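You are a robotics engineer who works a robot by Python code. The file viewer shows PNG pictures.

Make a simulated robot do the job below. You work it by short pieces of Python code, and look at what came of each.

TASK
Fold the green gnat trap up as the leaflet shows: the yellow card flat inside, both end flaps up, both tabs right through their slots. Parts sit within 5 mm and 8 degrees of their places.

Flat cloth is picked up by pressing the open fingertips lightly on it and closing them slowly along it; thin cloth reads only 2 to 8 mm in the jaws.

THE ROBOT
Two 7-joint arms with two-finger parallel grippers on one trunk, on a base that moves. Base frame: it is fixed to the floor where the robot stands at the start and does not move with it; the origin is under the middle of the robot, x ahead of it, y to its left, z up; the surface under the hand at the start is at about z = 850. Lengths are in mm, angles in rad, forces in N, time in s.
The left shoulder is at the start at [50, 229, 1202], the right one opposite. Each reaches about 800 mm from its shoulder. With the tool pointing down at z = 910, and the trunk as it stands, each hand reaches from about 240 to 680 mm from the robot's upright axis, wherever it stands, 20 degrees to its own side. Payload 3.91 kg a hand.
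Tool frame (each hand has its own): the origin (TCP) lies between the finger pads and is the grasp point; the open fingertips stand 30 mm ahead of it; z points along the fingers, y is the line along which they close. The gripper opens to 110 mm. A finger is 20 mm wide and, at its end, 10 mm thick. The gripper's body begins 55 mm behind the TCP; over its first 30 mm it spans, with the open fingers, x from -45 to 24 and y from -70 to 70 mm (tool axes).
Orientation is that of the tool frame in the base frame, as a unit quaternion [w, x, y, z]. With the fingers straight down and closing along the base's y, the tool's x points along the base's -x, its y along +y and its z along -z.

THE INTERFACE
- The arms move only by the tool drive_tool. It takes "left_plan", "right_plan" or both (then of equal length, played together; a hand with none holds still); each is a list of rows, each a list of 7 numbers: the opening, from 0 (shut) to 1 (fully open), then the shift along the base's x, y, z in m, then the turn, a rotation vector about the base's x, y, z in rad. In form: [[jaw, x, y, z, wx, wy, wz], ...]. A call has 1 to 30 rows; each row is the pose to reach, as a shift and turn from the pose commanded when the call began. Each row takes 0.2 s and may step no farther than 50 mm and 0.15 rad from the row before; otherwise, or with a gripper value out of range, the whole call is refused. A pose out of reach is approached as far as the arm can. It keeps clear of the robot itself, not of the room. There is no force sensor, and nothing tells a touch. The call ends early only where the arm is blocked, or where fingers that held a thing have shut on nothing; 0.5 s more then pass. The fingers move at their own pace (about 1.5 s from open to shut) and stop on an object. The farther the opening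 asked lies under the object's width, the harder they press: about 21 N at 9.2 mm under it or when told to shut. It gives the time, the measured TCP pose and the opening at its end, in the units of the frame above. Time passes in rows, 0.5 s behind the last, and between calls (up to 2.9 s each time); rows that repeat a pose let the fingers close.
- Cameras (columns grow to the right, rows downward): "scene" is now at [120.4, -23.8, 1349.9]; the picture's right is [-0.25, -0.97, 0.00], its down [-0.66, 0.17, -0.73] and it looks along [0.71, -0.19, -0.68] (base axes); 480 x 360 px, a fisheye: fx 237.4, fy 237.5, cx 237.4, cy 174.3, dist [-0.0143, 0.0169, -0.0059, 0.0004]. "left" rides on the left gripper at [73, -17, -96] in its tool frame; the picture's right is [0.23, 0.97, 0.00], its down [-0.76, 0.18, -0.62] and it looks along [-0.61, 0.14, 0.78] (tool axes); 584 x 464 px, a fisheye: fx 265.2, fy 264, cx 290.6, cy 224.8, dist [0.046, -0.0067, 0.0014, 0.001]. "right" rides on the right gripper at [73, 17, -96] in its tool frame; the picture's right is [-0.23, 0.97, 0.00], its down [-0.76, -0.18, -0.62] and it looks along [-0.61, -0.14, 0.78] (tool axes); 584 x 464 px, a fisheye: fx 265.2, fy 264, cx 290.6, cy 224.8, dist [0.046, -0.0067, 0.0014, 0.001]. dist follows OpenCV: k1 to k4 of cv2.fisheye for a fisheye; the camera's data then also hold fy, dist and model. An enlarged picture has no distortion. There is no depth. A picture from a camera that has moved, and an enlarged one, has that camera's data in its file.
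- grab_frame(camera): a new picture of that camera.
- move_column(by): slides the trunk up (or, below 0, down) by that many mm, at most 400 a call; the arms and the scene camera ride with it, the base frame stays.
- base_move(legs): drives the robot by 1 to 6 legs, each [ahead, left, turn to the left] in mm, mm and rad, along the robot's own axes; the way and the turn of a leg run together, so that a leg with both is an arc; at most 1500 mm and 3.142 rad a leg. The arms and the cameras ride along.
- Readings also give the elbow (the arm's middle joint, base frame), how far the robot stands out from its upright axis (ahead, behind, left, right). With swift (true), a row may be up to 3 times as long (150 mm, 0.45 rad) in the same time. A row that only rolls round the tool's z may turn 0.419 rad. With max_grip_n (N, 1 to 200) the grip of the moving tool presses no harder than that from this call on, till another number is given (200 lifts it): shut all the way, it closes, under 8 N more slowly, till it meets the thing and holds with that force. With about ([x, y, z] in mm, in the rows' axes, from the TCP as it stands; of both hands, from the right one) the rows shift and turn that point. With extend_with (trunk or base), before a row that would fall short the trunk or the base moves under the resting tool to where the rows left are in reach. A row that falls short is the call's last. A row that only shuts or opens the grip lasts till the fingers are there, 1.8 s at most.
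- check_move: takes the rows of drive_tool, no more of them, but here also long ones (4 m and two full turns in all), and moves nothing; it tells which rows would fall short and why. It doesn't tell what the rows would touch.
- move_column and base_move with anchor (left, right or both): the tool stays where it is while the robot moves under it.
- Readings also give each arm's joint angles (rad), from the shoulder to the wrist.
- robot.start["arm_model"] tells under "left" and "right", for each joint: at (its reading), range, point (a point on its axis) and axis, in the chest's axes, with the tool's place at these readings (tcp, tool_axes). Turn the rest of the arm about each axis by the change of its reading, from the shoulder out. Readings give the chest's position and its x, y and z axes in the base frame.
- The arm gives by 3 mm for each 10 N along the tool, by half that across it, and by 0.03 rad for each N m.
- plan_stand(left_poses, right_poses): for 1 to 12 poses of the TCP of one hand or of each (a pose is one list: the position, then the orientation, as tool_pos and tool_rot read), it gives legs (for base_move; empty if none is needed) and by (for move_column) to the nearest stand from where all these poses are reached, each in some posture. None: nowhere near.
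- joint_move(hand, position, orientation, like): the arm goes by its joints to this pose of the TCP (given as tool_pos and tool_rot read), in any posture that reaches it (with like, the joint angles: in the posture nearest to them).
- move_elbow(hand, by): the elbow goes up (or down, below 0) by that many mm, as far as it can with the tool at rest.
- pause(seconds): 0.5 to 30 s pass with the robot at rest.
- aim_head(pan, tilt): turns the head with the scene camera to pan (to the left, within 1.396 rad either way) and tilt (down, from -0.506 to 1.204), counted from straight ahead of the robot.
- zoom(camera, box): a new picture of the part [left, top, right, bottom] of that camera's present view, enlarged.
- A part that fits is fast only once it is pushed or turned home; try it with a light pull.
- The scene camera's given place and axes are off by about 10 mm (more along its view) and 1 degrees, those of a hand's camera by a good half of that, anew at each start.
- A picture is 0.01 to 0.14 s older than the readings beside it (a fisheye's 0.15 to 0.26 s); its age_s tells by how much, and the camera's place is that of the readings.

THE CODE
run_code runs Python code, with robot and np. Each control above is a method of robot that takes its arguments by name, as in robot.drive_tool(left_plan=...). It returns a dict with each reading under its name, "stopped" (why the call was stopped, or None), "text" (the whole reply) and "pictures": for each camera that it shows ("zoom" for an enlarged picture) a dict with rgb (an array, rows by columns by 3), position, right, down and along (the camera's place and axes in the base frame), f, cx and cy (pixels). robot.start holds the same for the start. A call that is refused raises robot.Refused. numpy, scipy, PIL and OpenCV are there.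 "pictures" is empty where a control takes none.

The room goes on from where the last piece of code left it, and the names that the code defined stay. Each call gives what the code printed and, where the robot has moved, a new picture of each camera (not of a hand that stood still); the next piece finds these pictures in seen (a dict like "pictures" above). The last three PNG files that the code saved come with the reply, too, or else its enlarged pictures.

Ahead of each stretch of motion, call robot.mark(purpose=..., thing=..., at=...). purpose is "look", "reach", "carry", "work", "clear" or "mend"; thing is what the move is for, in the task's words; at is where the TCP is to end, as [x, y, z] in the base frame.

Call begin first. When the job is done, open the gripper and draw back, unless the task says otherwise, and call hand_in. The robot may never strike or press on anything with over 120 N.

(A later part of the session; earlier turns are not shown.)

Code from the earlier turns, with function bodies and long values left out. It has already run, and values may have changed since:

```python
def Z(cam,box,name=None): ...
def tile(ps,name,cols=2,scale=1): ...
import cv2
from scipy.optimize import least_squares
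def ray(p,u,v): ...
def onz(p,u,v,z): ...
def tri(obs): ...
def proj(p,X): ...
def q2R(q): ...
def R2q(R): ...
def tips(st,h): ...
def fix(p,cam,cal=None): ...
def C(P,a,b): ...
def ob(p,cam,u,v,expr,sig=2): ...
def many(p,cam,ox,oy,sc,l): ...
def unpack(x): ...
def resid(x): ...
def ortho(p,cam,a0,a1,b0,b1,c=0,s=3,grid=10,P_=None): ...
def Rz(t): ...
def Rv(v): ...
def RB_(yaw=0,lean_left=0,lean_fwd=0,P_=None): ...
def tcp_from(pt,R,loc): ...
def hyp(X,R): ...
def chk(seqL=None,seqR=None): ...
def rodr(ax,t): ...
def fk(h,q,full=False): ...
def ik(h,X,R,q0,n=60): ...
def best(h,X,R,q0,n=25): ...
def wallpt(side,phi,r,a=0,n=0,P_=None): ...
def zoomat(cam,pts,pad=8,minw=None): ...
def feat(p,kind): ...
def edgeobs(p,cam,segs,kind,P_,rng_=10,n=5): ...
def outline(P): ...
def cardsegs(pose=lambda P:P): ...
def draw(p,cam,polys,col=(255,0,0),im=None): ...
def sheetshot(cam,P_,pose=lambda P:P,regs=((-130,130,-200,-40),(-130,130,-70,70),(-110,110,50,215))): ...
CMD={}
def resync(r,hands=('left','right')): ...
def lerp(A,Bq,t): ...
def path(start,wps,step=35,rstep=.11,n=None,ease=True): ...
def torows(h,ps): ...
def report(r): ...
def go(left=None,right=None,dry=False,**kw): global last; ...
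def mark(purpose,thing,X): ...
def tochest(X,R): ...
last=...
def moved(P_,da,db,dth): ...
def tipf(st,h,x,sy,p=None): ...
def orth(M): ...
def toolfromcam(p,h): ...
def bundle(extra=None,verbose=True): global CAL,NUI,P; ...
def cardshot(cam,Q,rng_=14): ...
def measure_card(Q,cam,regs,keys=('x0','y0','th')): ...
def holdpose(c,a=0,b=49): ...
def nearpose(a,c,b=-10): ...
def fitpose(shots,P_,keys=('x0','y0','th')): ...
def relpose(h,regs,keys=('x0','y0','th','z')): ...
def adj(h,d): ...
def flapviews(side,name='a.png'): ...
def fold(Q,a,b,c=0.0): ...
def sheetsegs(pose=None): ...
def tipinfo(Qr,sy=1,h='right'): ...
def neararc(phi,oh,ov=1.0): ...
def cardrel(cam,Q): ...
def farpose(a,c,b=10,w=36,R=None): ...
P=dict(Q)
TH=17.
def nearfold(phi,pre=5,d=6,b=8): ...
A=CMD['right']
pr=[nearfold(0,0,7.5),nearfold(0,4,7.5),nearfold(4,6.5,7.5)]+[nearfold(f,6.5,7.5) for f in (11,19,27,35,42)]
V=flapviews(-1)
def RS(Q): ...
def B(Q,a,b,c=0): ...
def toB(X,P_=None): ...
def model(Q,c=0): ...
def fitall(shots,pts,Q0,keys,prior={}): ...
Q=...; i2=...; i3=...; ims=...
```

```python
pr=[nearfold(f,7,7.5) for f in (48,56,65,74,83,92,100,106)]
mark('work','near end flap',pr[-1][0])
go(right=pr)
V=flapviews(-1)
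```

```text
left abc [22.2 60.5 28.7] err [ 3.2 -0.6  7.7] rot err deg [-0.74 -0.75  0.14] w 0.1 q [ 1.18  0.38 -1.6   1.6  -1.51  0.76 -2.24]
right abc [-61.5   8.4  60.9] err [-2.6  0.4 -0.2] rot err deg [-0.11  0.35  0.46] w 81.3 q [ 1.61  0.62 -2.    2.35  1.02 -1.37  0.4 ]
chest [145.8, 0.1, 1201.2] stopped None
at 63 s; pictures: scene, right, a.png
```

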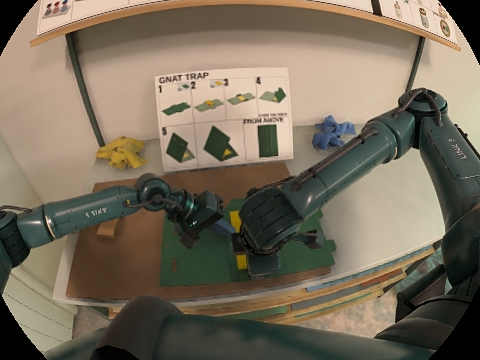

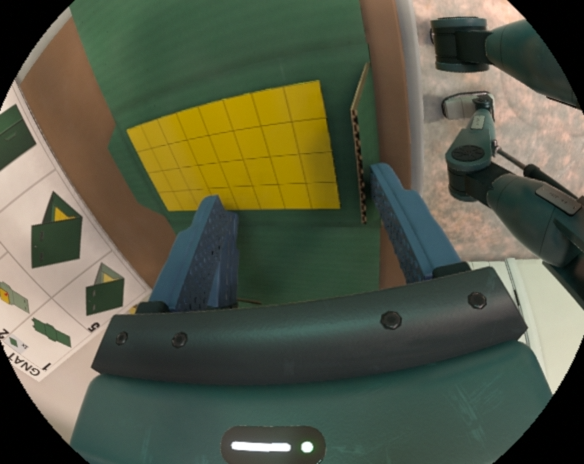

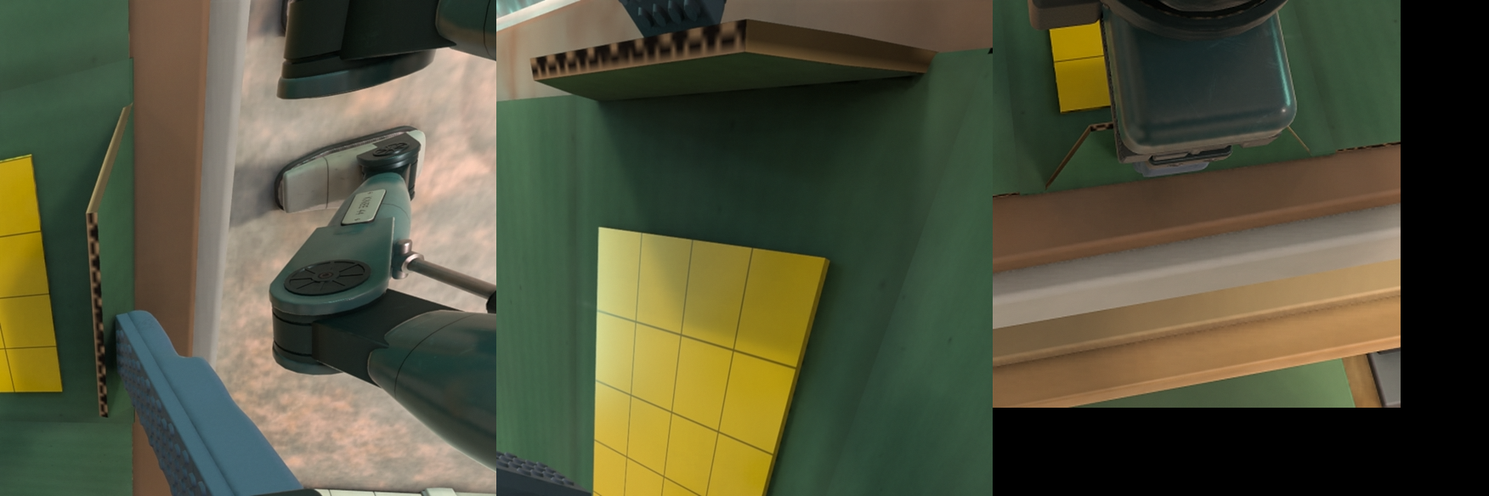

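```python
def pts_(p,cam,ox,oy,sc,l): return [(p,cam,(u+.5)/sc-.5-ox,(v+.5)/sc-.5-oy,abc) for u,v,abc in l]
Q=moved(P,3,0,0);Q['fn']=105
pr_={'x0':3,'y0':3,'z':3,'th':.01,'rx':1}
a_=pts_(V[0],'right',0,0,.85,[(86,213,(-130.3,-33.1,0)),(97,213,(-130.3,-33.1,-3)),(99.5,416,(-130.3,33.1,0)),(107,416,(-130.3,33.1,-3)),(123,107,(-101.9,-49.4,0))])
b_=pts_(V[1],'left',584,0,.85,[(746,53,(-130.3,33.1,0)),(750,19,(-130.3,33.1,-3)),(533,79,(-130.3,-33.1,0)),(532,57,(-130.3,-33.1,-3)),(925,73,(-101.9,49.4,0)),(598,100,(-101.9,-49.4,0))])
Qa=fitall([],a_,Q,('x0','y0','z','th','rx','fn'),pr_);Qb=fitall([],b_,Q,('x0','y0','z','th','rx','fn'),pr_)
tipinfo(Qa)
A=CMD['right'];A2=(A[0]+Rz(P['th'])@[-17,0,0],A[1],A[2])
mark('clear','near end flap',A2[0])
go(right=path(A,[A2],n=5))
V=flapviews(-1)
```

```text
fit: origin [ 4.3 -2.9  2. ] yaw 0.06 {'rx': -1.4, 'ry': 0.0, 'fn': 105.8, 'ff': 0.0, 'wt': 0.0, 'ws': 0.0} res 0.56 1.4 15
fit: origin [ 0.9 -1.2  1.4] yaw 0.25 {'rx': -0.0, 'ry': 0.0, 'fn': 105.2, 'ff': 0.0, 'wt': 0.0, 'ws': 0.0} res 0.6 2.0 17
tip edge [-95.27   9.72  19.57] cmd [-88.44   8.    20.74] {'fn': 105.8, 'ff': 0.0, 'wt': 0.0, 'ws': 0.0}
left abc [22.1 60.5 28.7] err [ 3.1 -0.6  7.7] rot err deg [-0.63 -0.57  0.21] w 0.1 q [ 1.18  0.38 -1.6   1.6  -1.51  0.76 -2.24]
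right abc [-75.1   9.2  60.8] err [ 0.8  1.2 -0.3] rot err deg [-0.09 -0.06  0.3 ] w 80.6 q [ 1.6   0.6  -2.    2.4   1.   -1.4   0.46]
chest [146.0, 0.0, 1201.2] stopped None
at 64 s; pictures: scene, right, a.png
```

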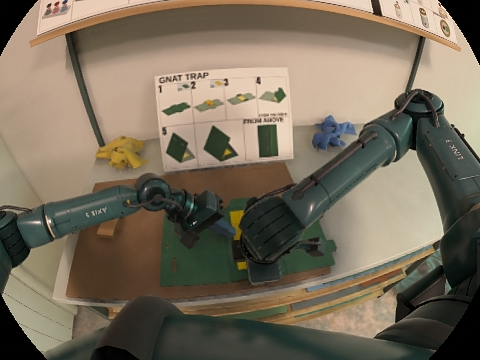

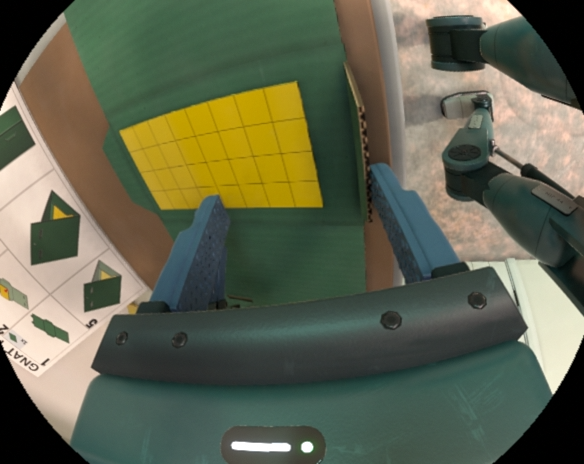

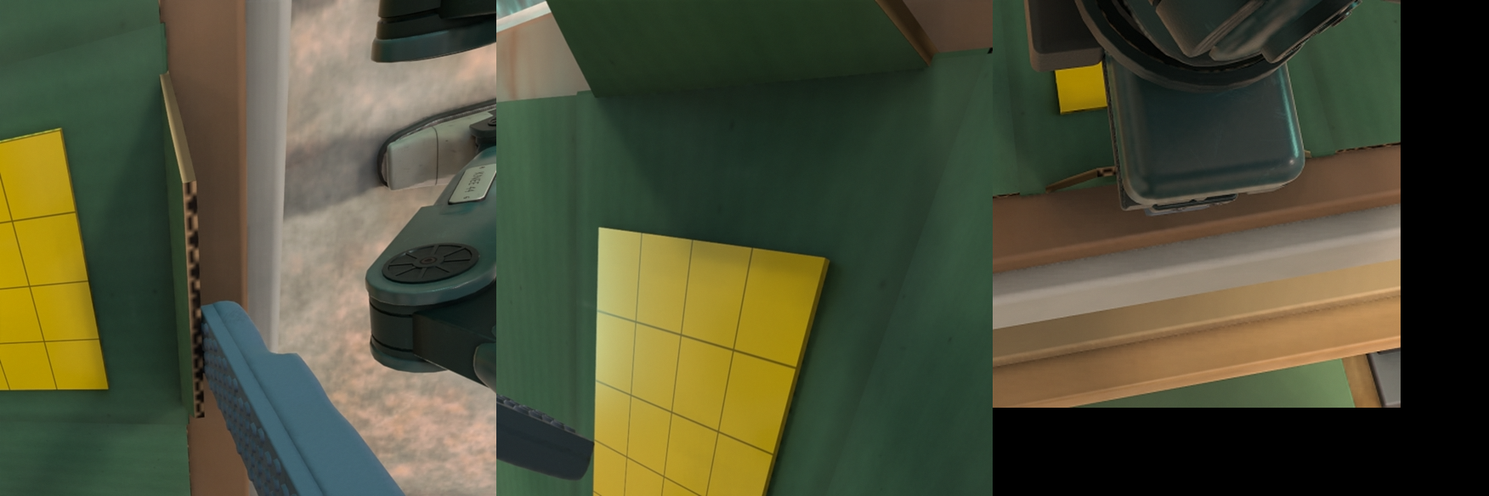

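```python
Q=moved(P,3,0,0);Q['fn']=76
a_=pts_(V[0],'right',0,0,.85,[(183,182,(-130.3,-33.1,0)),(195,181,(-130.3,-33.1,-3)),(195,417,(-130.3,33.1,0)),(204,417,(-130.3,33.1,-3)),(160.5,75,(-101.7,-49.4,0)),(181,397,(-101.4,49.4,0))])
Qa=fitall([],a_,Q,('x0','y0','z','th','rx','fn'),pr_);tipinfo(Qa)
E1=Z('right',[350,145,400,195]);E2=Z('left',[200,0,340,60])
tile([E1,E2],'a.png',2)
```

```text
fit: origin [ 1.8 -4.7  0.8] yaw -0.06 {'rx': -1.6, 'ry': 0.0, 'fn': 76.2, 'ff': 0.0, 'wt': 0.0, 'ws': 0.0} res 0.94 2.4 17
tip edge [-106.92   11.19   19.79] cmd [-105.44    8.     20.74] {'fn': 76.2, 'ff': 0.0, 'wt': 0.0, 'ws': 0.0}
at 64 s; pictures: a.png
```

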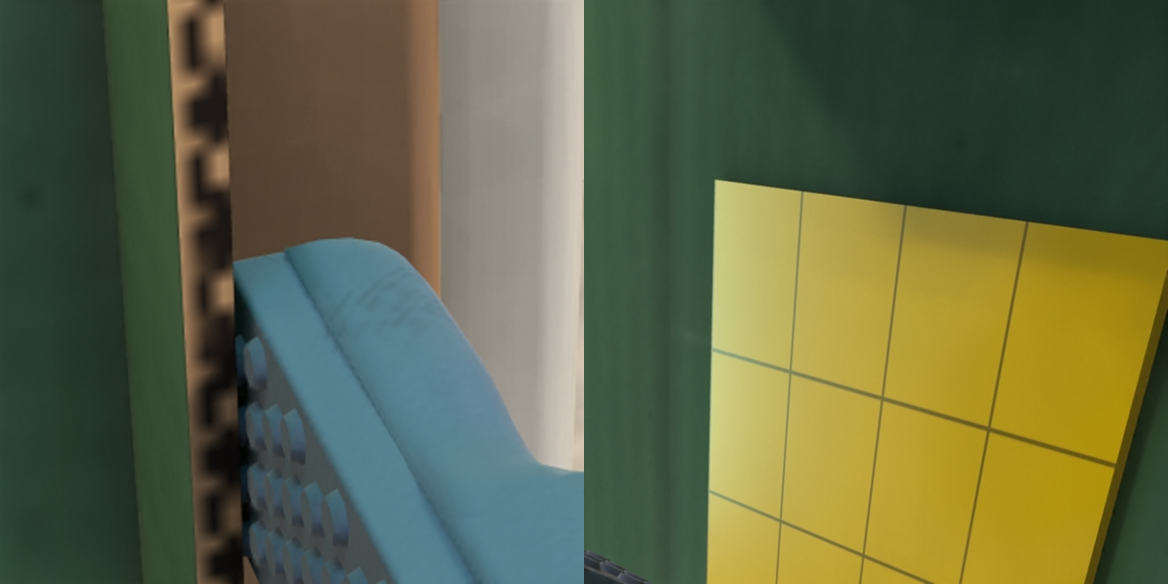

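```python
pr=[nearfold(80,4,7.5)]+[nearfold(f,6.8,7.5) for f in (88,99,109,117,122)]
mark('work','near end flap',pr[-1][0])
go(right=pr)
V1=flapviews(-1,'a.png')
pr=[nearfold(112,5,7.5),nearfold(98,3,7.5),nearfold(86,1,7.5),nearfold(80,0,7)]
mark('clear','near end flap',pr[-1][0])
go(right=pr)
V=flapviews(-1,'b.png')
```

```text
left abc [22.1 60.4 28.7] err [ 3.1 -0.8  7.7] rot err deg [-0.71 -0.7   0.26] w 0.1 q [ 1.18  0.38 -1.6   1.6  -1.51  0.76 -2.24]
right abc [-55.9   6.5  59.5] err [-2.6 -1.5  0.5] rot err deg [-0.1   0.36  0.39] w 81.3 q [ 1.61  0.62 -1.99  2.34  1.02 -1.36  0.38]
chest [145.8, 0.0, 1201.2] stopped None
left abc [22.  60.3 28.6] err [ 3.  -0.8  7.6] rot err deg [-0.72 -0.63  0.12] w 0.1 q [ 1.18  0.38 -1.6   1.6  -1.51  0.76 -2.24]
right abc [-76.1   7.2  61.1] err [ 0.  -0.8 -0.4] rot err deg [-0.05  0.03  0.47] w 80.2 q [ 1.59  0.6  -2.    2.4   0.99 -1.4   0.46]
chest [146.0, 0.0, 1201.2] stopped None
at 67 s; pictures: scene, a.png, b.png
```

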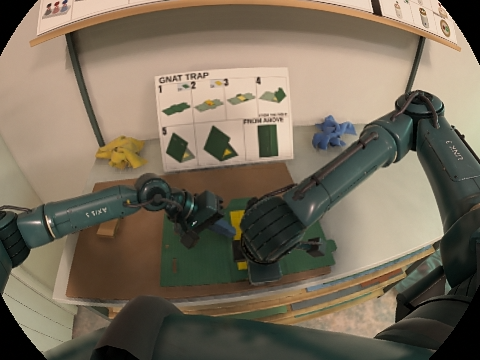

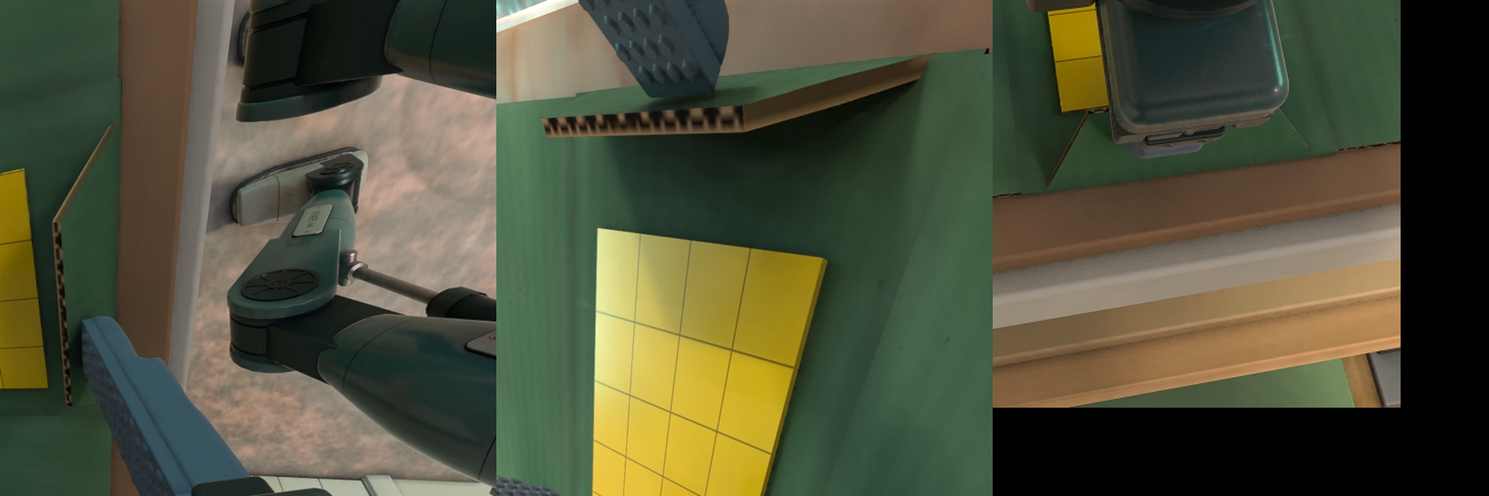

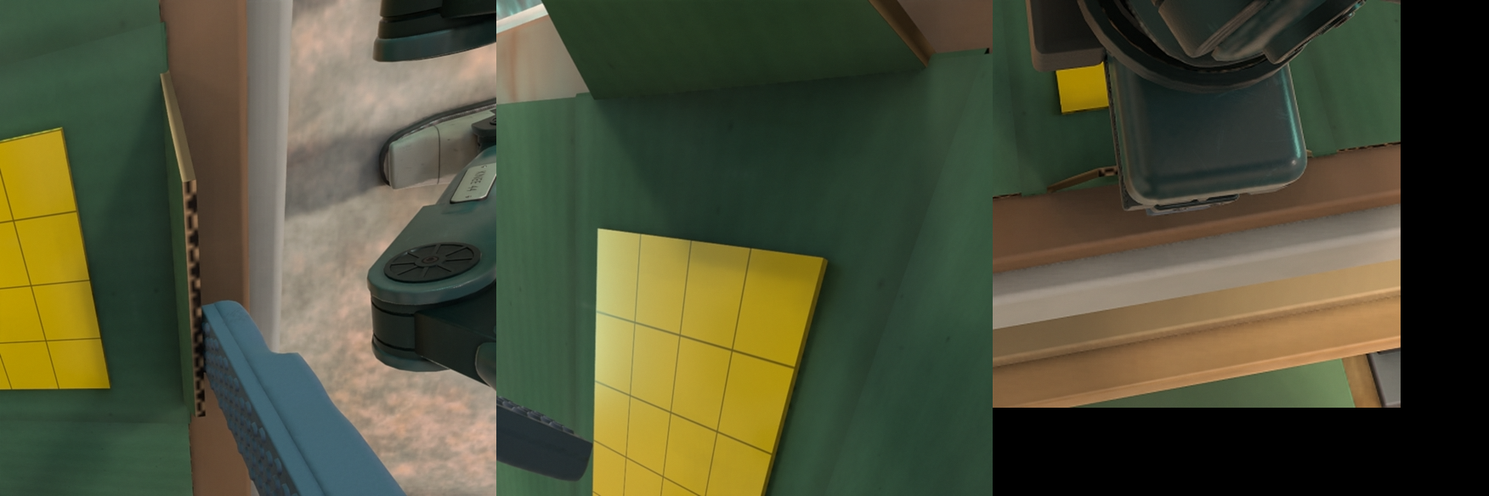

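```python
Q=moved(P,3,0,0);Q['fn']=120
b_=pts_(V1[1],'left',584,0,.85,[(745,132,(-130.3,33.1,0)),(742,106,(-130.3,33.1,-3)),(546,137,(-130.3,-33.1,0)),(542,119,(-130.3,-33.1,-3)),(919,78,(-101.9,49.4,0))])
Qb=fitall([],b_,Q,('x0','y0','z','th','rx','fn'),pr_)
pr=path(CMD['right'],[nearpose(-122,21,8)],n=5)
mark('clear','near end flap',pr[-1][0])
go(right=pr)
V=flapviews(-1,'b.png')
```

```text
fit: origin [ 1.  -1.9  1.4] yaw 0.5 {'rx': 0.0, 'ry': 0.0, 'fn': 120.2, 'ff': 0.0, 'wt': 0.0, 'ws': 0.0} res 0.87 1.8 15
left abc [21.8 60.3 28.6] err [ 2.8 -0.9  7.6] rot err deg [-0.72 -0.63  0.12] w 0.1 q [ 1.18  0.38 -1.6   1.6  -1.51  0.76 -2.24]
right abc [-92.6   8.2  62.4] err [-0.1  0.2  1. ] rot err deg [-0.1  -0.07  0.36] w 80.3 q [ 1.6   0.57 -2.01  2.44  0.98 -1.43  0.52]
chest [144.6, -0.2, 1199.6] stopped None
at 69 s; pictures: scene, right, b.png
```

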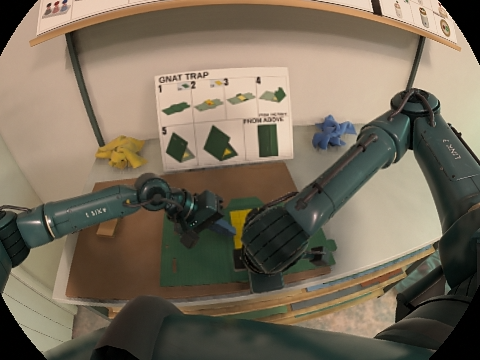

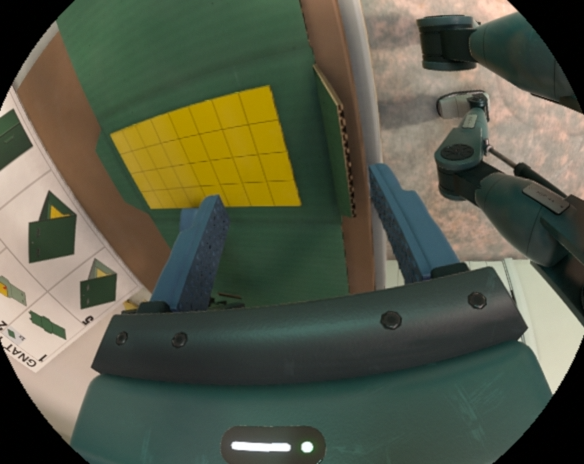

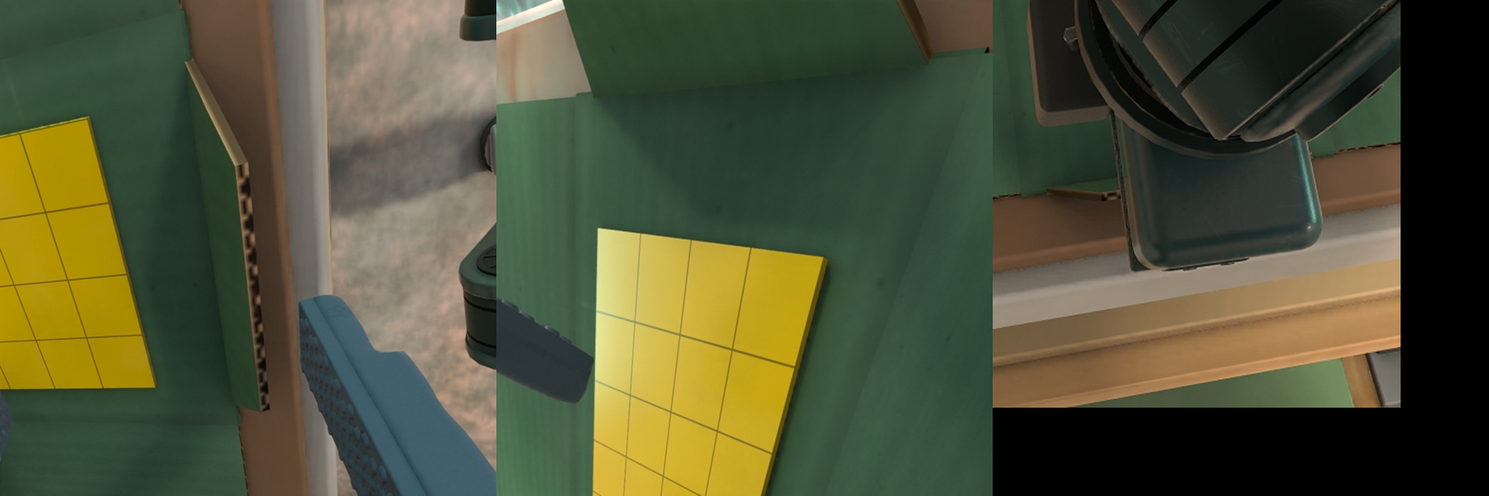

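```python
Q=moved(P,3,0,0);Q['fn']=62
a_=pts_(V[0],'right',0,0,.85,[(235.5,166,(-130.3,-33.1,0)),(247,162,(-130.3,-33.1,-3)),(260,411,(-130.3,33.1,0)),(269,409,(-130.3,33.1,-3)),(185,63,(-101.5,-49.4,0)),(229,391,(-101.3,49.5,0))])
Qa=fitall([],a_,Q,('x0','y0','z','th','rx','fn'),pr_);tipinfo(Qa)
V2=flapviews(-1,'b.png')
```

```text
fit: origin [ 2.8 -4.9  0.7] yaw -0.2 {'rx': -1.6, 'ry': 0.0, 'fn': 61.4, 'ff': 0.0, 'wt': 0.0, 'ws': 0.0} res 0.47 8.8 17
tip edge [-123.73   11.65   20.6 ] cmd [-122.    8.   21.] {'fn': 61.4, 'ff': 0.0, 'wt': 0.0, 'ws': 0.0}
at 69 s; pictures: b.png
```

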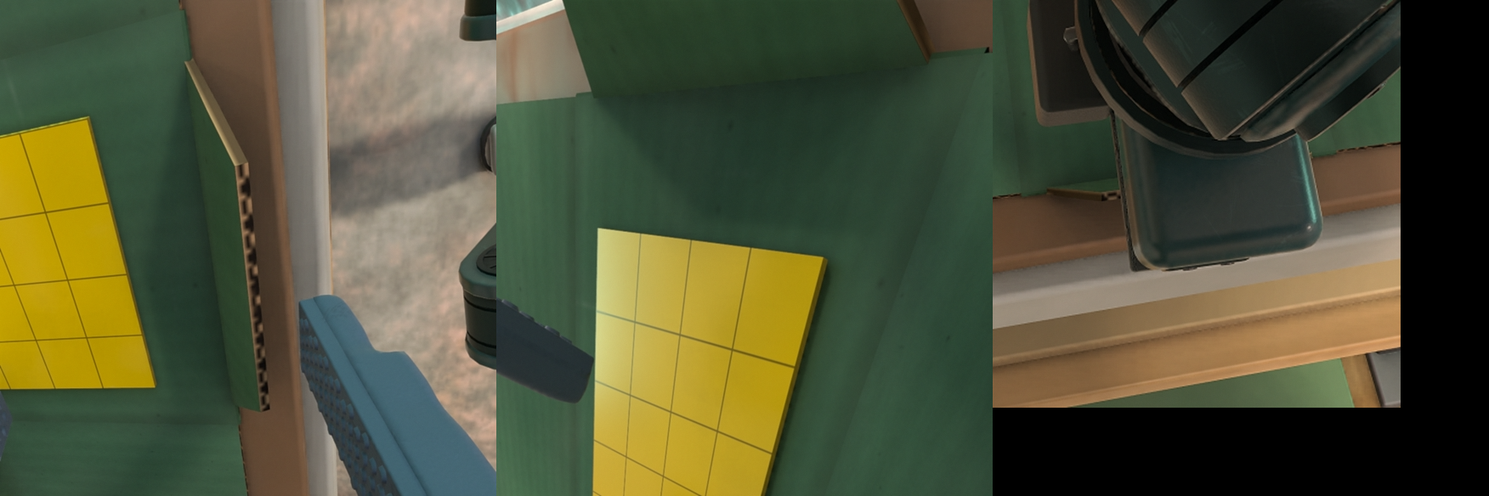

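```python
def nearfold2(phi,k=1.,r=22.5,b=8,sh=2.3):
    f=np.radians(phi)
    return nearpose(-100.2+sh-r*np.cos(f)+(k*4.8-1.5)*np.sin(f),-1.0+r*np.sin(f)+(k*1.6-1.5)*np.cos(f),b)
pr=[nearfold2(55,0,24),nearfold2(68,.1),nearfold2(85,.4),nearfold2(103,.7),nearfold2(120),nearfold2(134),nearfold2(145),nearfold2(152)]
mark('work','near end flap',pr[-1][0])
go(right=pr)
V1=flapviews(-1,'a.png')
```

```text
left abc [21.9 58.6 27.7] err [ 2.9 -2.6  6.7] rot err deg [-0.74 -0.79  0.03] w 0.1 q [ 1.18  0.38 -1.6   1.6  -1.51  0.76 -2.24]
right abc [-47.7   8.9  51.6] err [-0.7  0.9  1.7] rot err deg [-0.01  0.3   0.41] w 80.6 q [ 1.6   0.62 -2.01  2.31  1.01 -1.34  0.36]
chest [144.3, -0.0, 1199.7] stopped None
at 71 s; pictures: scene, right, a.png
```

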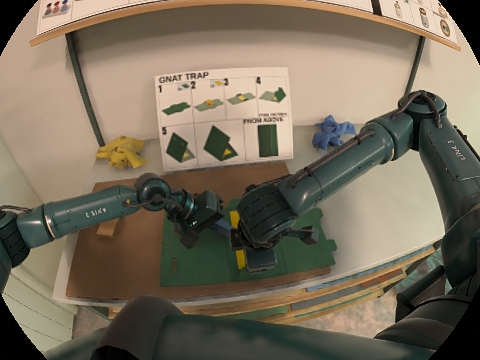

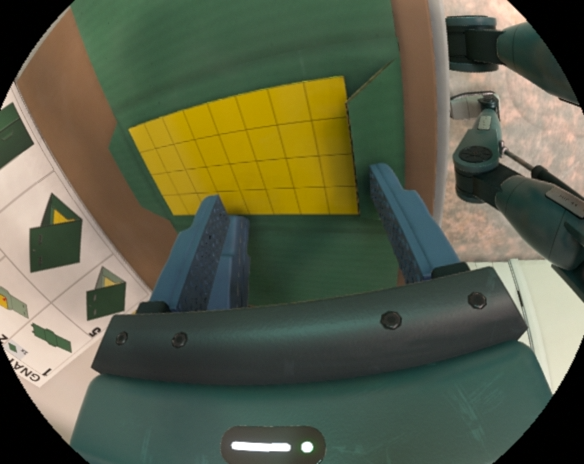

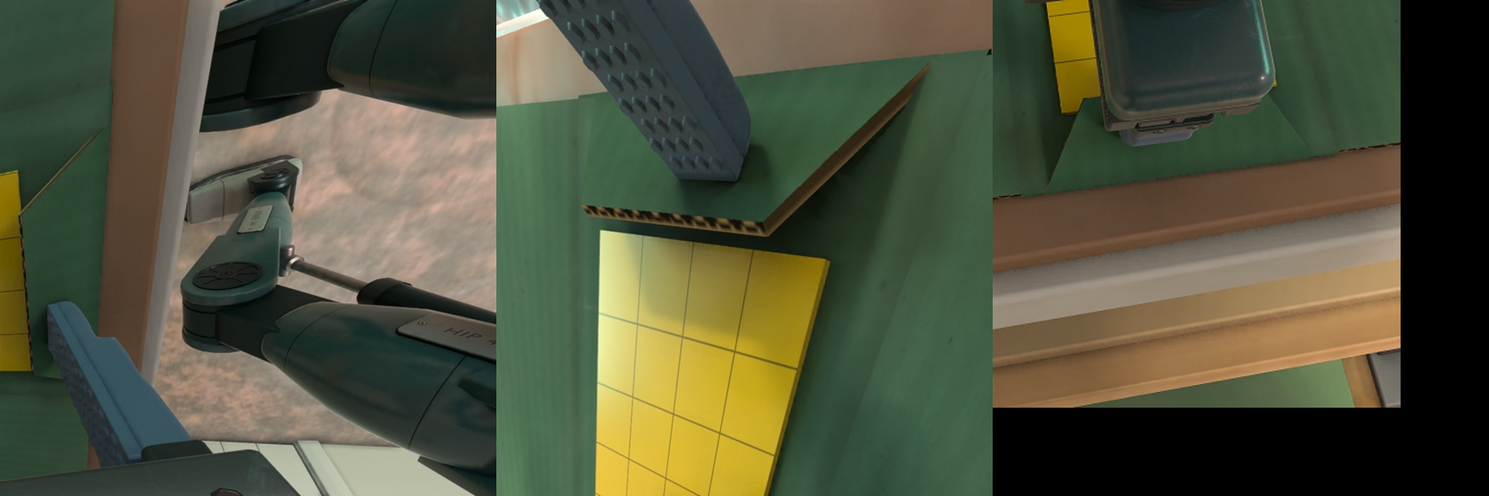

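```python
Q=moved(P,3,0,0);Q['fn']=150
b_=pts_(V1[1],'left',584,0,.85,[(769,236,(-130.3,33.1,0)),(765,223,(-130.3,33.1,-3)),(587,214,(-130.3,-33.1,0)),(582,205,(-130.3,-33.1,-3)),(924,69,(-101.3,49.6,-3)),(588,100,(-101.3,-49.6,-3))])
Qb=fitall([],b_,Q,('x0','y0','z','th','rx','fn'),pr_)
pr=[nearfold2(145,.9),nearfold2(130,.7),nearfold2(112,.4),nearfold2(95,.15),nearfold2(80,0),nearfold2(68,0,24)]
mark('clear','near end flap',pr[-1][0])
go(right=pr)
V=flapviews(-1,'a.png')
```

```text
fit: origin [ 1.8 -2.2 -0.8] yaw 1.03 {'rx': -1.4, 'ry': 0.0, 'fn': 146.9, 'ff': 0.0, 'wt': 0.0, 'ws': 0.0} res 0.64 7.5 17
left abc [21.7 58.5 27.7] err [ 2.7 -2.6  6.7] rot err deg [-0.72 -0.63  0.12] w 0.1 q [ 1.18  0.38 -1.6   1.6  -1.51  0.76 -2.24]
right abc [-78.4   7.2  61.5] err [ 0.4 -0.8  0.4] rot err deg [ 0.01 -0.13  0.22] w 80.1 q [ 1.59  0.6  -1.99  2.4   1.   -1.41  0.47]
chest [144.5, -0.1, 1199.6] stopped None
at 72 s; pictures: scene, right, a.png
```

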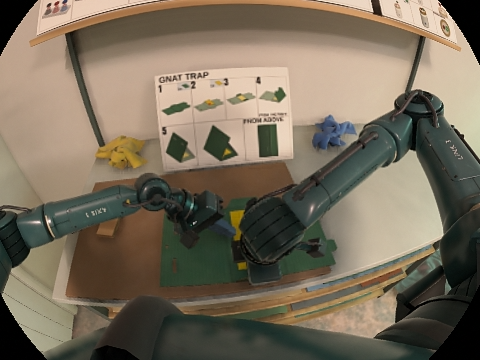

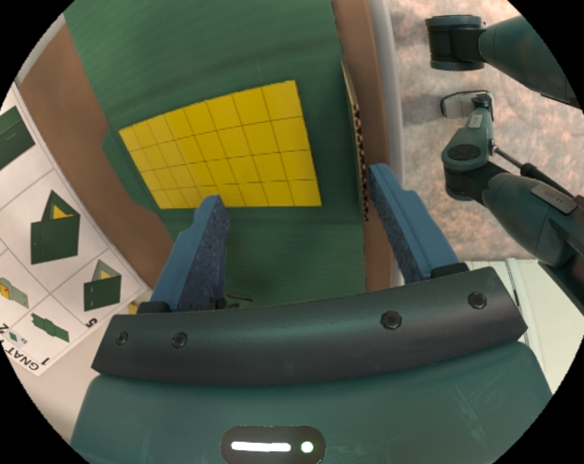

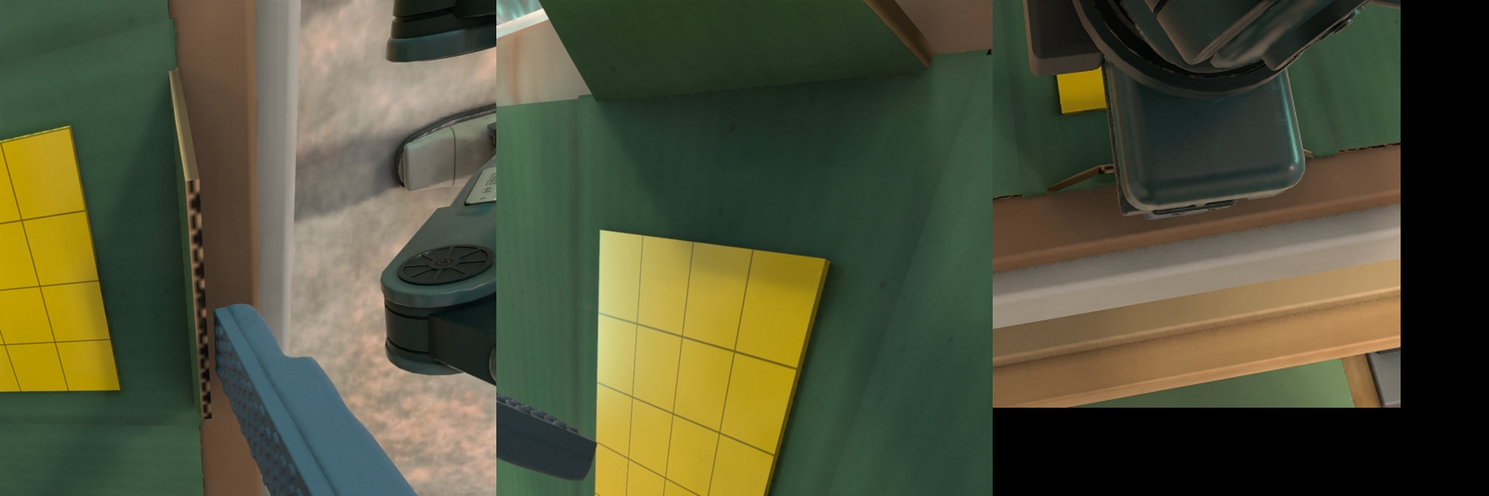

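```python
Q=moved(P,3,0,0);Q['fn']=78
a_=pts_(V[0],'right',0,0,.85,[(186,180,(-130.3,-33.1,0)),(199,180,(-130.3,-33.1,-3)),(203,418,(-130.3,33.1,0)),(212,418,(-130.3,33.1,-3)),(169,72,(-101.7,-49.4,0))])
Qa=fitall([],a_,Q,('x0','y0','z','th','rx','fn'),pr_)
pr=[nearfold2(80,0),nearfold2(100,.3),nearfold2(122,.6),nearfold2(142,.9),nearfold2(156,1,22),nearfold2(165,1,22),nearfold2(170,1,22)]
mark('work','near end flap',pr[-1][0])
go(right=pr)
V1=flapviews(-1,'a.png')
```

```text
fit: origin [ 0.5 -3.7  1.1] yaw 0.47 {'rx': -1.1, 'ry': 0.0, 'fn': 78.6, 'ff': 0.0, 'wt': 0.0, 'ws': 0.0} res 0.84 2.7 15
left abc [21.6 58.6 27.7] err [ 2.6 -2.6  6.7] rot err deg [-0.72 -0.63  0.12] w 0.1 q [ 1.18  0.38 -1.6   1.6  -1.51  0.76 -2.24]
right abc [-46.3   7.5  45.9] err [-0.1 -0.5  2.8] rot err deg [0.02 0.28 0.22] w 80.3 q [ 1.58  0.62 -2.02  2.29  0.99 -1.33  0.36]
chest [144.8, -0.7, 1200.2] stopped None
at 74 s; pictures: scene, right, a.png
```

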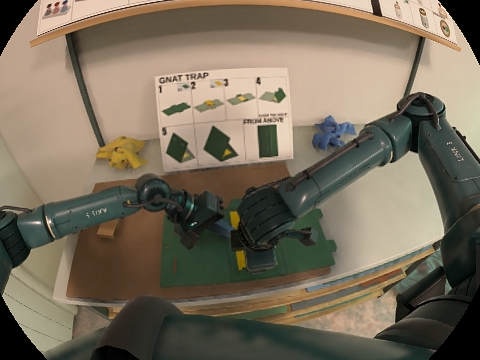

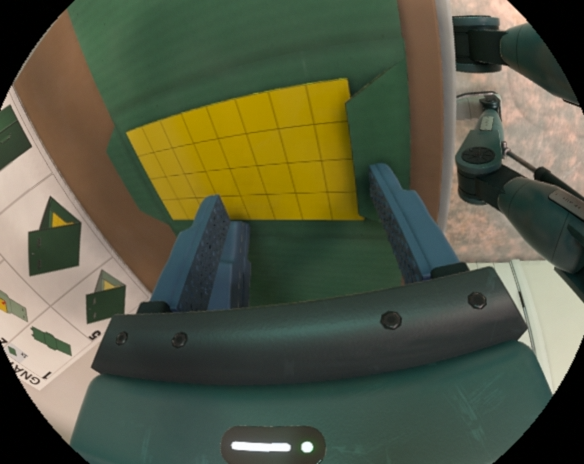

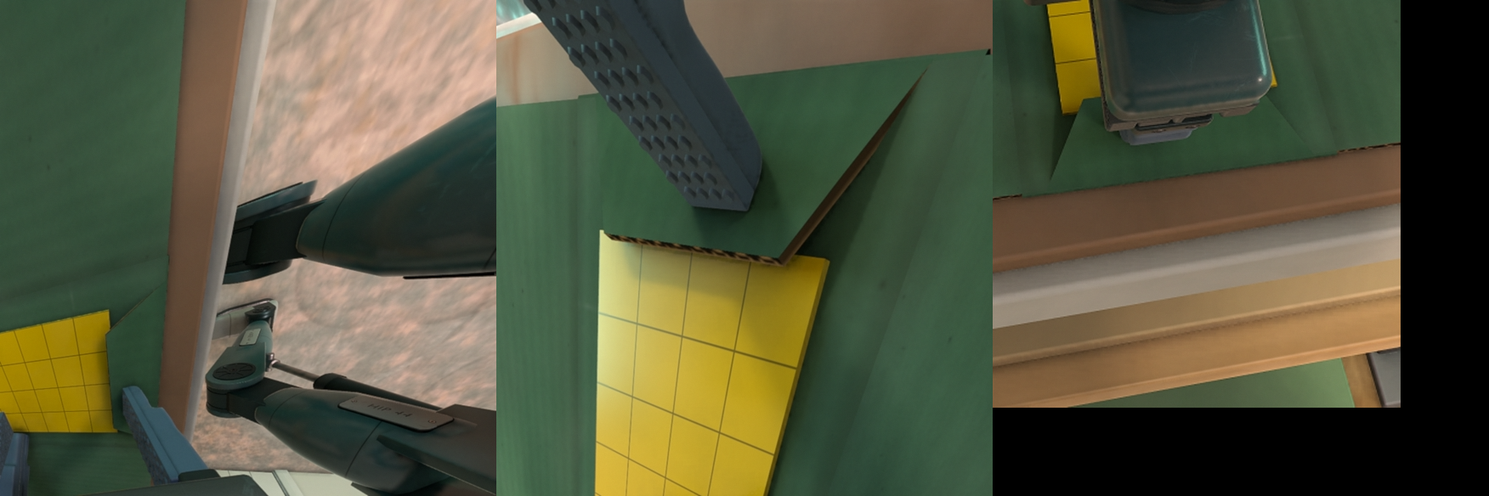

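```python
Q=moved(P,3,0,0);Q['fn']=160
b_=pts_(V1[1],'left',584,0,.85,[(784,267,(-130.3,33.1,0)),(780,259,(-130.3,33.1,-3)),(608,239,(-130.3,-33.1,0)),(604,232,(-130.3,-33.1,-3)),(923,69,(-101.3,49.6,-3)),(600,230,(-80,-42.5,2.5)),(826,258,(-80,42.5,2.5))])
Qb=fitall([],b_,Q,('x0','y0','z','th','rx','fn'),pr_)
X,R=toolfromcam(V1[0],'right');print(toB(X+R@[0,40.1,30]),toB(np.array(last['right_tool_pos'])+R@[0,40.1,30]))
```

```text
fit: origin [ 1.7 -1.7  0.6] yaw 0.7 {'rx': -0.7, 'ry': 0.0, 'fn': 163.1, 'ff': 0.0, 'wt': 0.0, 'ws': 0.0} res 0.68 45.1 19
[-75.49   8.47   5.15] [-76.06   7.54   5.65]
at 74 s; pictures: none, as the robot has not moved
```

```python
for p,cam,u,v,abc in b_: print(abc,(proj(fix(p,cam),fold(Qb,*abc))[0]-[u,v]).round(1))
pr=[nearfold2(160,.9,22),nearfold2(144,.7),nearfold2(124,.4),nearfold2(104,.15),nearfold2(86,0),nearfold2(74,0,24)]
mark('clear','near end flap',pr[-1][0])
go(right=pr)
V=flapviews(-1,'a.png')
```

```text
(-130.3, 33.1, 0) [-0.5  0.9]
(-130.3, 33.1, -3) [-3.  -0.4]
(-130.3, -33.1, 0) [0.9 1.1]
(-130.3, -33.1, -3) [-4.1  0.5]
(-101.3, 49.6, -3) [0.1 0.7]
(-80, -42.5, 2.5) [  0.6 -37. ]
(-80, 42.5, 2.5) [ 17.3 -45.1]
left abc [21.5 58.5 27.7] err [ 2.5 -2.6  6.7] rot err deg [-0.72 -0.63  0.12] w 0.1 q [ 1.18  0.38 -1.6   1.6  -1.51  0.76 -2.24]
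right abc [-76.    6.9  63.4] err [ 0.4 -1.1  1.4] rot err deg [-0.01 -0.14  0.38] w 80.2 q [ 1.6   0.6  -1.99  2.4   1.   -1.41  0.46]
chest [145.1, -0.8, 1200.1] stopped None
at 75 s; pictures: scene, right, a.png
```

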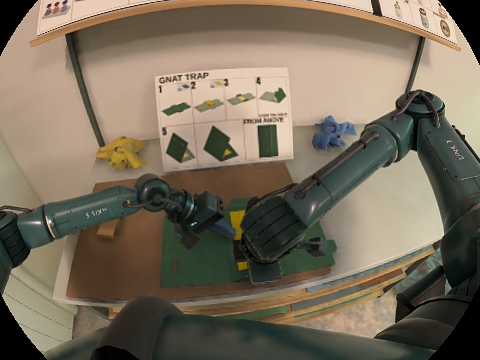

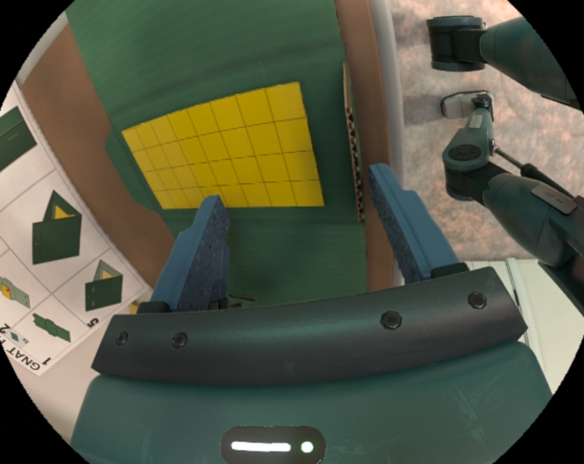

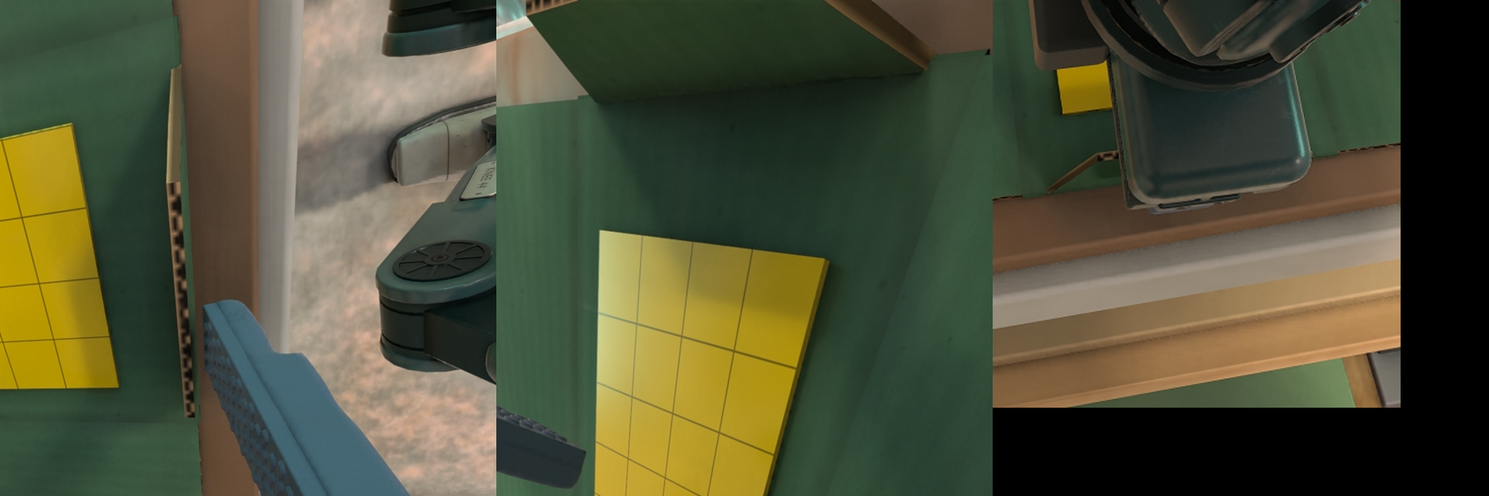

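```python
Q=moved(P,2,0,0);Q['fn']=88
a_=pts_(V[0],'right',0,0,.85,[(167.5,182,(-130.3,-33.1,0)),(180,182,(-130.3,-33.1,-3)),(185.5,417,(-130.3,33.1,0)),(194.5,417,(-130.3,33.1,-3)),(171,69,(-101.7,-49.4,0))])
Qa=fitall([],a_,Q,('x0','y0','z','th','rx','fn'),pr_)
for it in range(2):
    s1,ims=sheetshot('scene',Q);Q=fitall([s1],[],Q,('x0','y0','th'))
Q['fn']=Qa['fn'];Qs=dict(Q)
Qr=dict(Q)
for it in range(2):
    s2,i2=sheetshot('right',Qr,regs=((-110,-90,-120,120),(80,135,-130,60)));Qr=fitall([s2],a_,Qr,('x0','y0','z','th','fn'))
CZ=Z('right',[95,50,345,230]);CL=Z('left',[190,0,360,270])
im=ortho(CZ,'right',-110,110,-70,70,c=2.5,s=4,P_=Qr)
def rect(im,a0,a1,b0,b1,s,a,b): cv2.rectangle(im,(int((b1-b)*s),int((a1-a)*s)),(int((b1+b)*s),int((a1+a)*s)),(255,0,0),1);return im
CS=zoomat('scene',[B(Q,a,b) for a in (-110,110) for b in (-60,60)])
im2=ortho(CS,'scene',-110,110,-70,70,c=2.5,s=4,P_=Qs)
tile([rect(im,-110,110,-70,70,4,80,42.5),rect(im2,-110,110,-70,70,4,80,42.5)],'a.png',2)
```

```text
fit: origin [-0.8 -4.4  1. ] yaw 0.27 {'rx': -1.3, 'ry': 0.0, 'fn': 87.6, 'ff': 0.0, 'wt': 0.0, 'ws': 0.0} res 0.87 1.9 15
fit: origin [ 2. -2.  0.] yaw 0.51 {'rx': 0.0, 'ry': 0.0, 'fn': 88, 'ff': 0.0, 'wt': 0.0, 'ws': 0.0} res 0.19 0.8 42
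fit: origin [ 2.  -2.1  0. ] yaw 0.49 {'rx': 0.0, 'ry': 0.0, 'fn': 88, 'ff': 0.0, 'wt': 0.0, 'ws': 0.0} res 0.27 0.8 43
fit: origin [ 2.  -2.9 -0.5] yaw 0.43 {'rx': 0.0, 'ry': 0.0, 'fn': 82.6, 'ff': 0.0, 'wt': 0.0, 'ws': 0.0} res 0.31 12.2 48
fit: origin [ 2.  -2.9 -0.5] yaw 0.44 {'rx': 0.0, 'ry': 0.0, 'fn': 82.7, 'ff': 0.0, 'wt': 0.0, 'ws': 0.0} res 0.29 12.1 48
at 75 s; pictures: a.png
```

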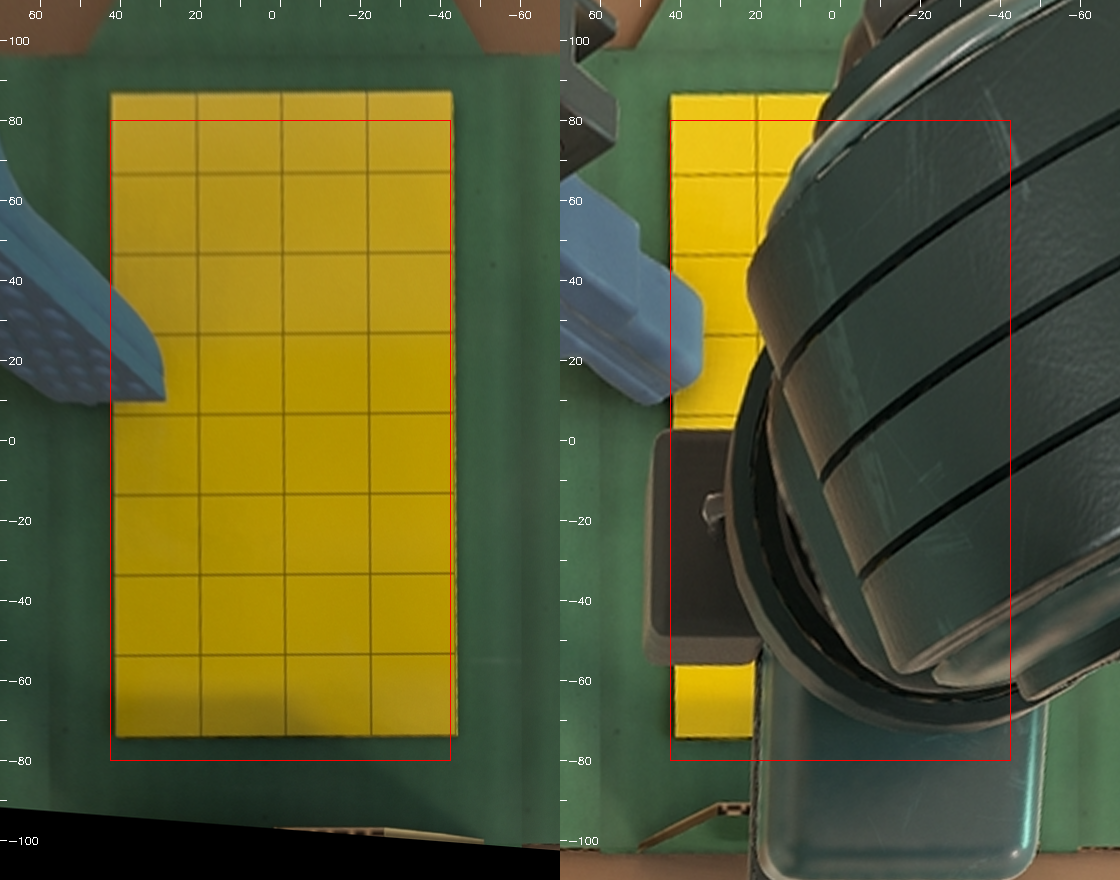

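```python
N1=zoomat('scene',[B(Qs,-105,62),B(Qs,-95,28,30)],pad=2,minw=20)
N2=Z('right',[325,50,385,118]);N3=Z('right',[335,190,390,245])
N4=Z('left',[190,0,260,50])
tile([N1,N2,N3,N4],'a.png',2)
```

```text
at 75 s; pictures: a.png
```

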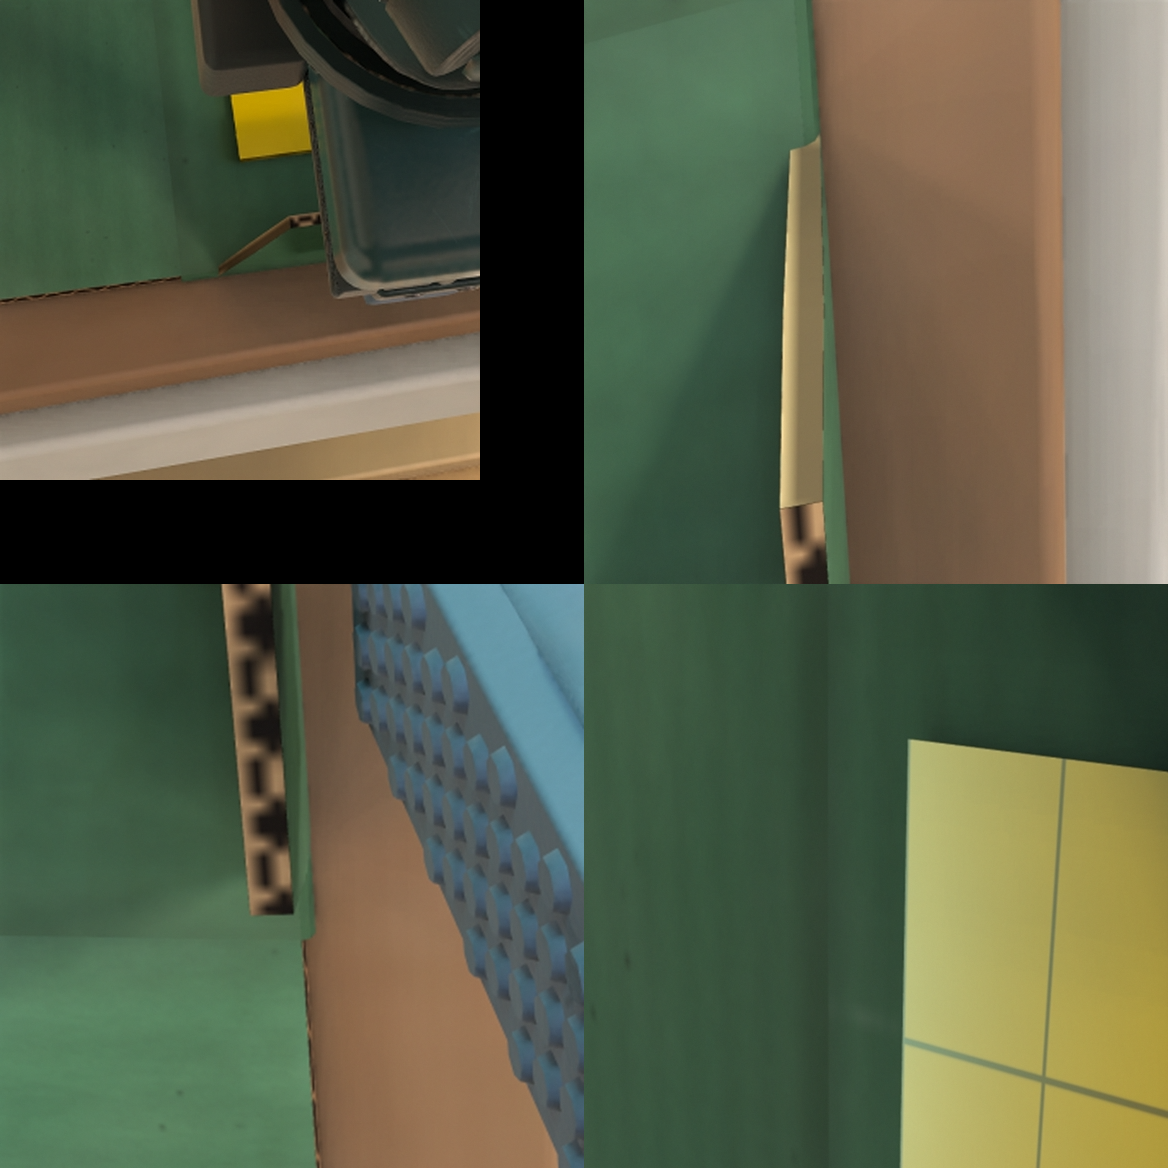

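```python
def onc(p,cam,u,v,c,Q): return toB(onz(fix(p,cam),u,v,Q['z']+c),Q).round(2)
for nm,p,u,v,c in [('in base',N2,206,151,0),('out base',N2,236,143,0),('in top',N2,196,508,28.5),('out top',N2,239,502,28.5),('in top+',N3,251,331,28.5),('out top+',N3,293,330,28.5),('wall edge',N3,302,356,0),('floor edge',N3,315,354,-1.5)]:
    print(nm,onc(p,'right',u,v,c,Qr))
for nm,u,v,c in [('in base',220,263,0),('out base',221,271,0),('in top',290,216,28.5),('out top',292,227,28.5),('wall edge',180,277,0)]: print('scene',nm,onc(N1,'scene',u,v,c,Qs))
```

```text
in base [-99.5  -50.42   0.  ]
out base [-101.74  -50.48    0.  ]
in top [-101.06  -32.95   28.5 ]
out top [-103.98  -32.91   28.5 ]
in top+ [-101.23   33.48   28.5 ]
out top+ [-104.04   33.33   28.5 ]
wall edge [-100.83   60.03    0.  ]
floor edge [-101.74   61.05   -1.5 ]
scene in base [-99.27  49.62   0.  ]
scene out base [-101.27   49.61    0.  ]
scene in top [-101.51   32.44   28.5 ]
scene out top [-104.19   32.36   28.5 ]
scene wall edge [-101.38   60.17    0.  ]
at 75 s; pictures: none, as the robot has not moved
```

```python
P=moved(P,1.6,-2.3,np.radians(.47));P['fn']=86.
Rh=RB_(0,42);R9=RB_(90)
A=CMD['right'];print(toB(A[0]),toB(CMD['left'][0]),toB(last['left_tool_pos']))
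M1=(B(P,-101,8,49),RB_(90,0,-4),26/110);M2=(B(P,-102,8,39),R9,26/110)
pr=path(A,[M1],n=6,ease=False)+path(M1,[M2],n=3)
L=CMD['left'];L1=(B(P,20.3,60.8,27),L[1],0);L2=(B(P,20.3,62,36),Rh,0)
pl=[L]*4+path(L,[L1],n=3)+path(L1,[L2],n=2)
mark('reach','green gnat trap',M2[0])
go(right=pr,left=pl)
V=flapviews(-1,'a.png')
```

```text
[-77.99  10.94  62.04] [17.92 63.3  20.99] [20.4  60.67 27.7 ]
left abc [20.2 62.  35.8] err [-0.1 -0.  -0.2] rot err deg [-0.08 -0.13 -0.02] w 0.1 q [ 1.2   0.38 -1.6   1.61 -1.51  0.78 -2.2 ]
right abc [-101.3    8.2   39.2] err [0.7 0.2 0.2] rot err deg [ 0.35 -0.1   0.24] w 26.2 q [ 1.55  0.65 -1.98  2.3   1.27 -1.27  0.25]
chest [145.2, -0.6, 1200.1] stopped None
at 78 s; pictures: scene, right, left, a.png
```

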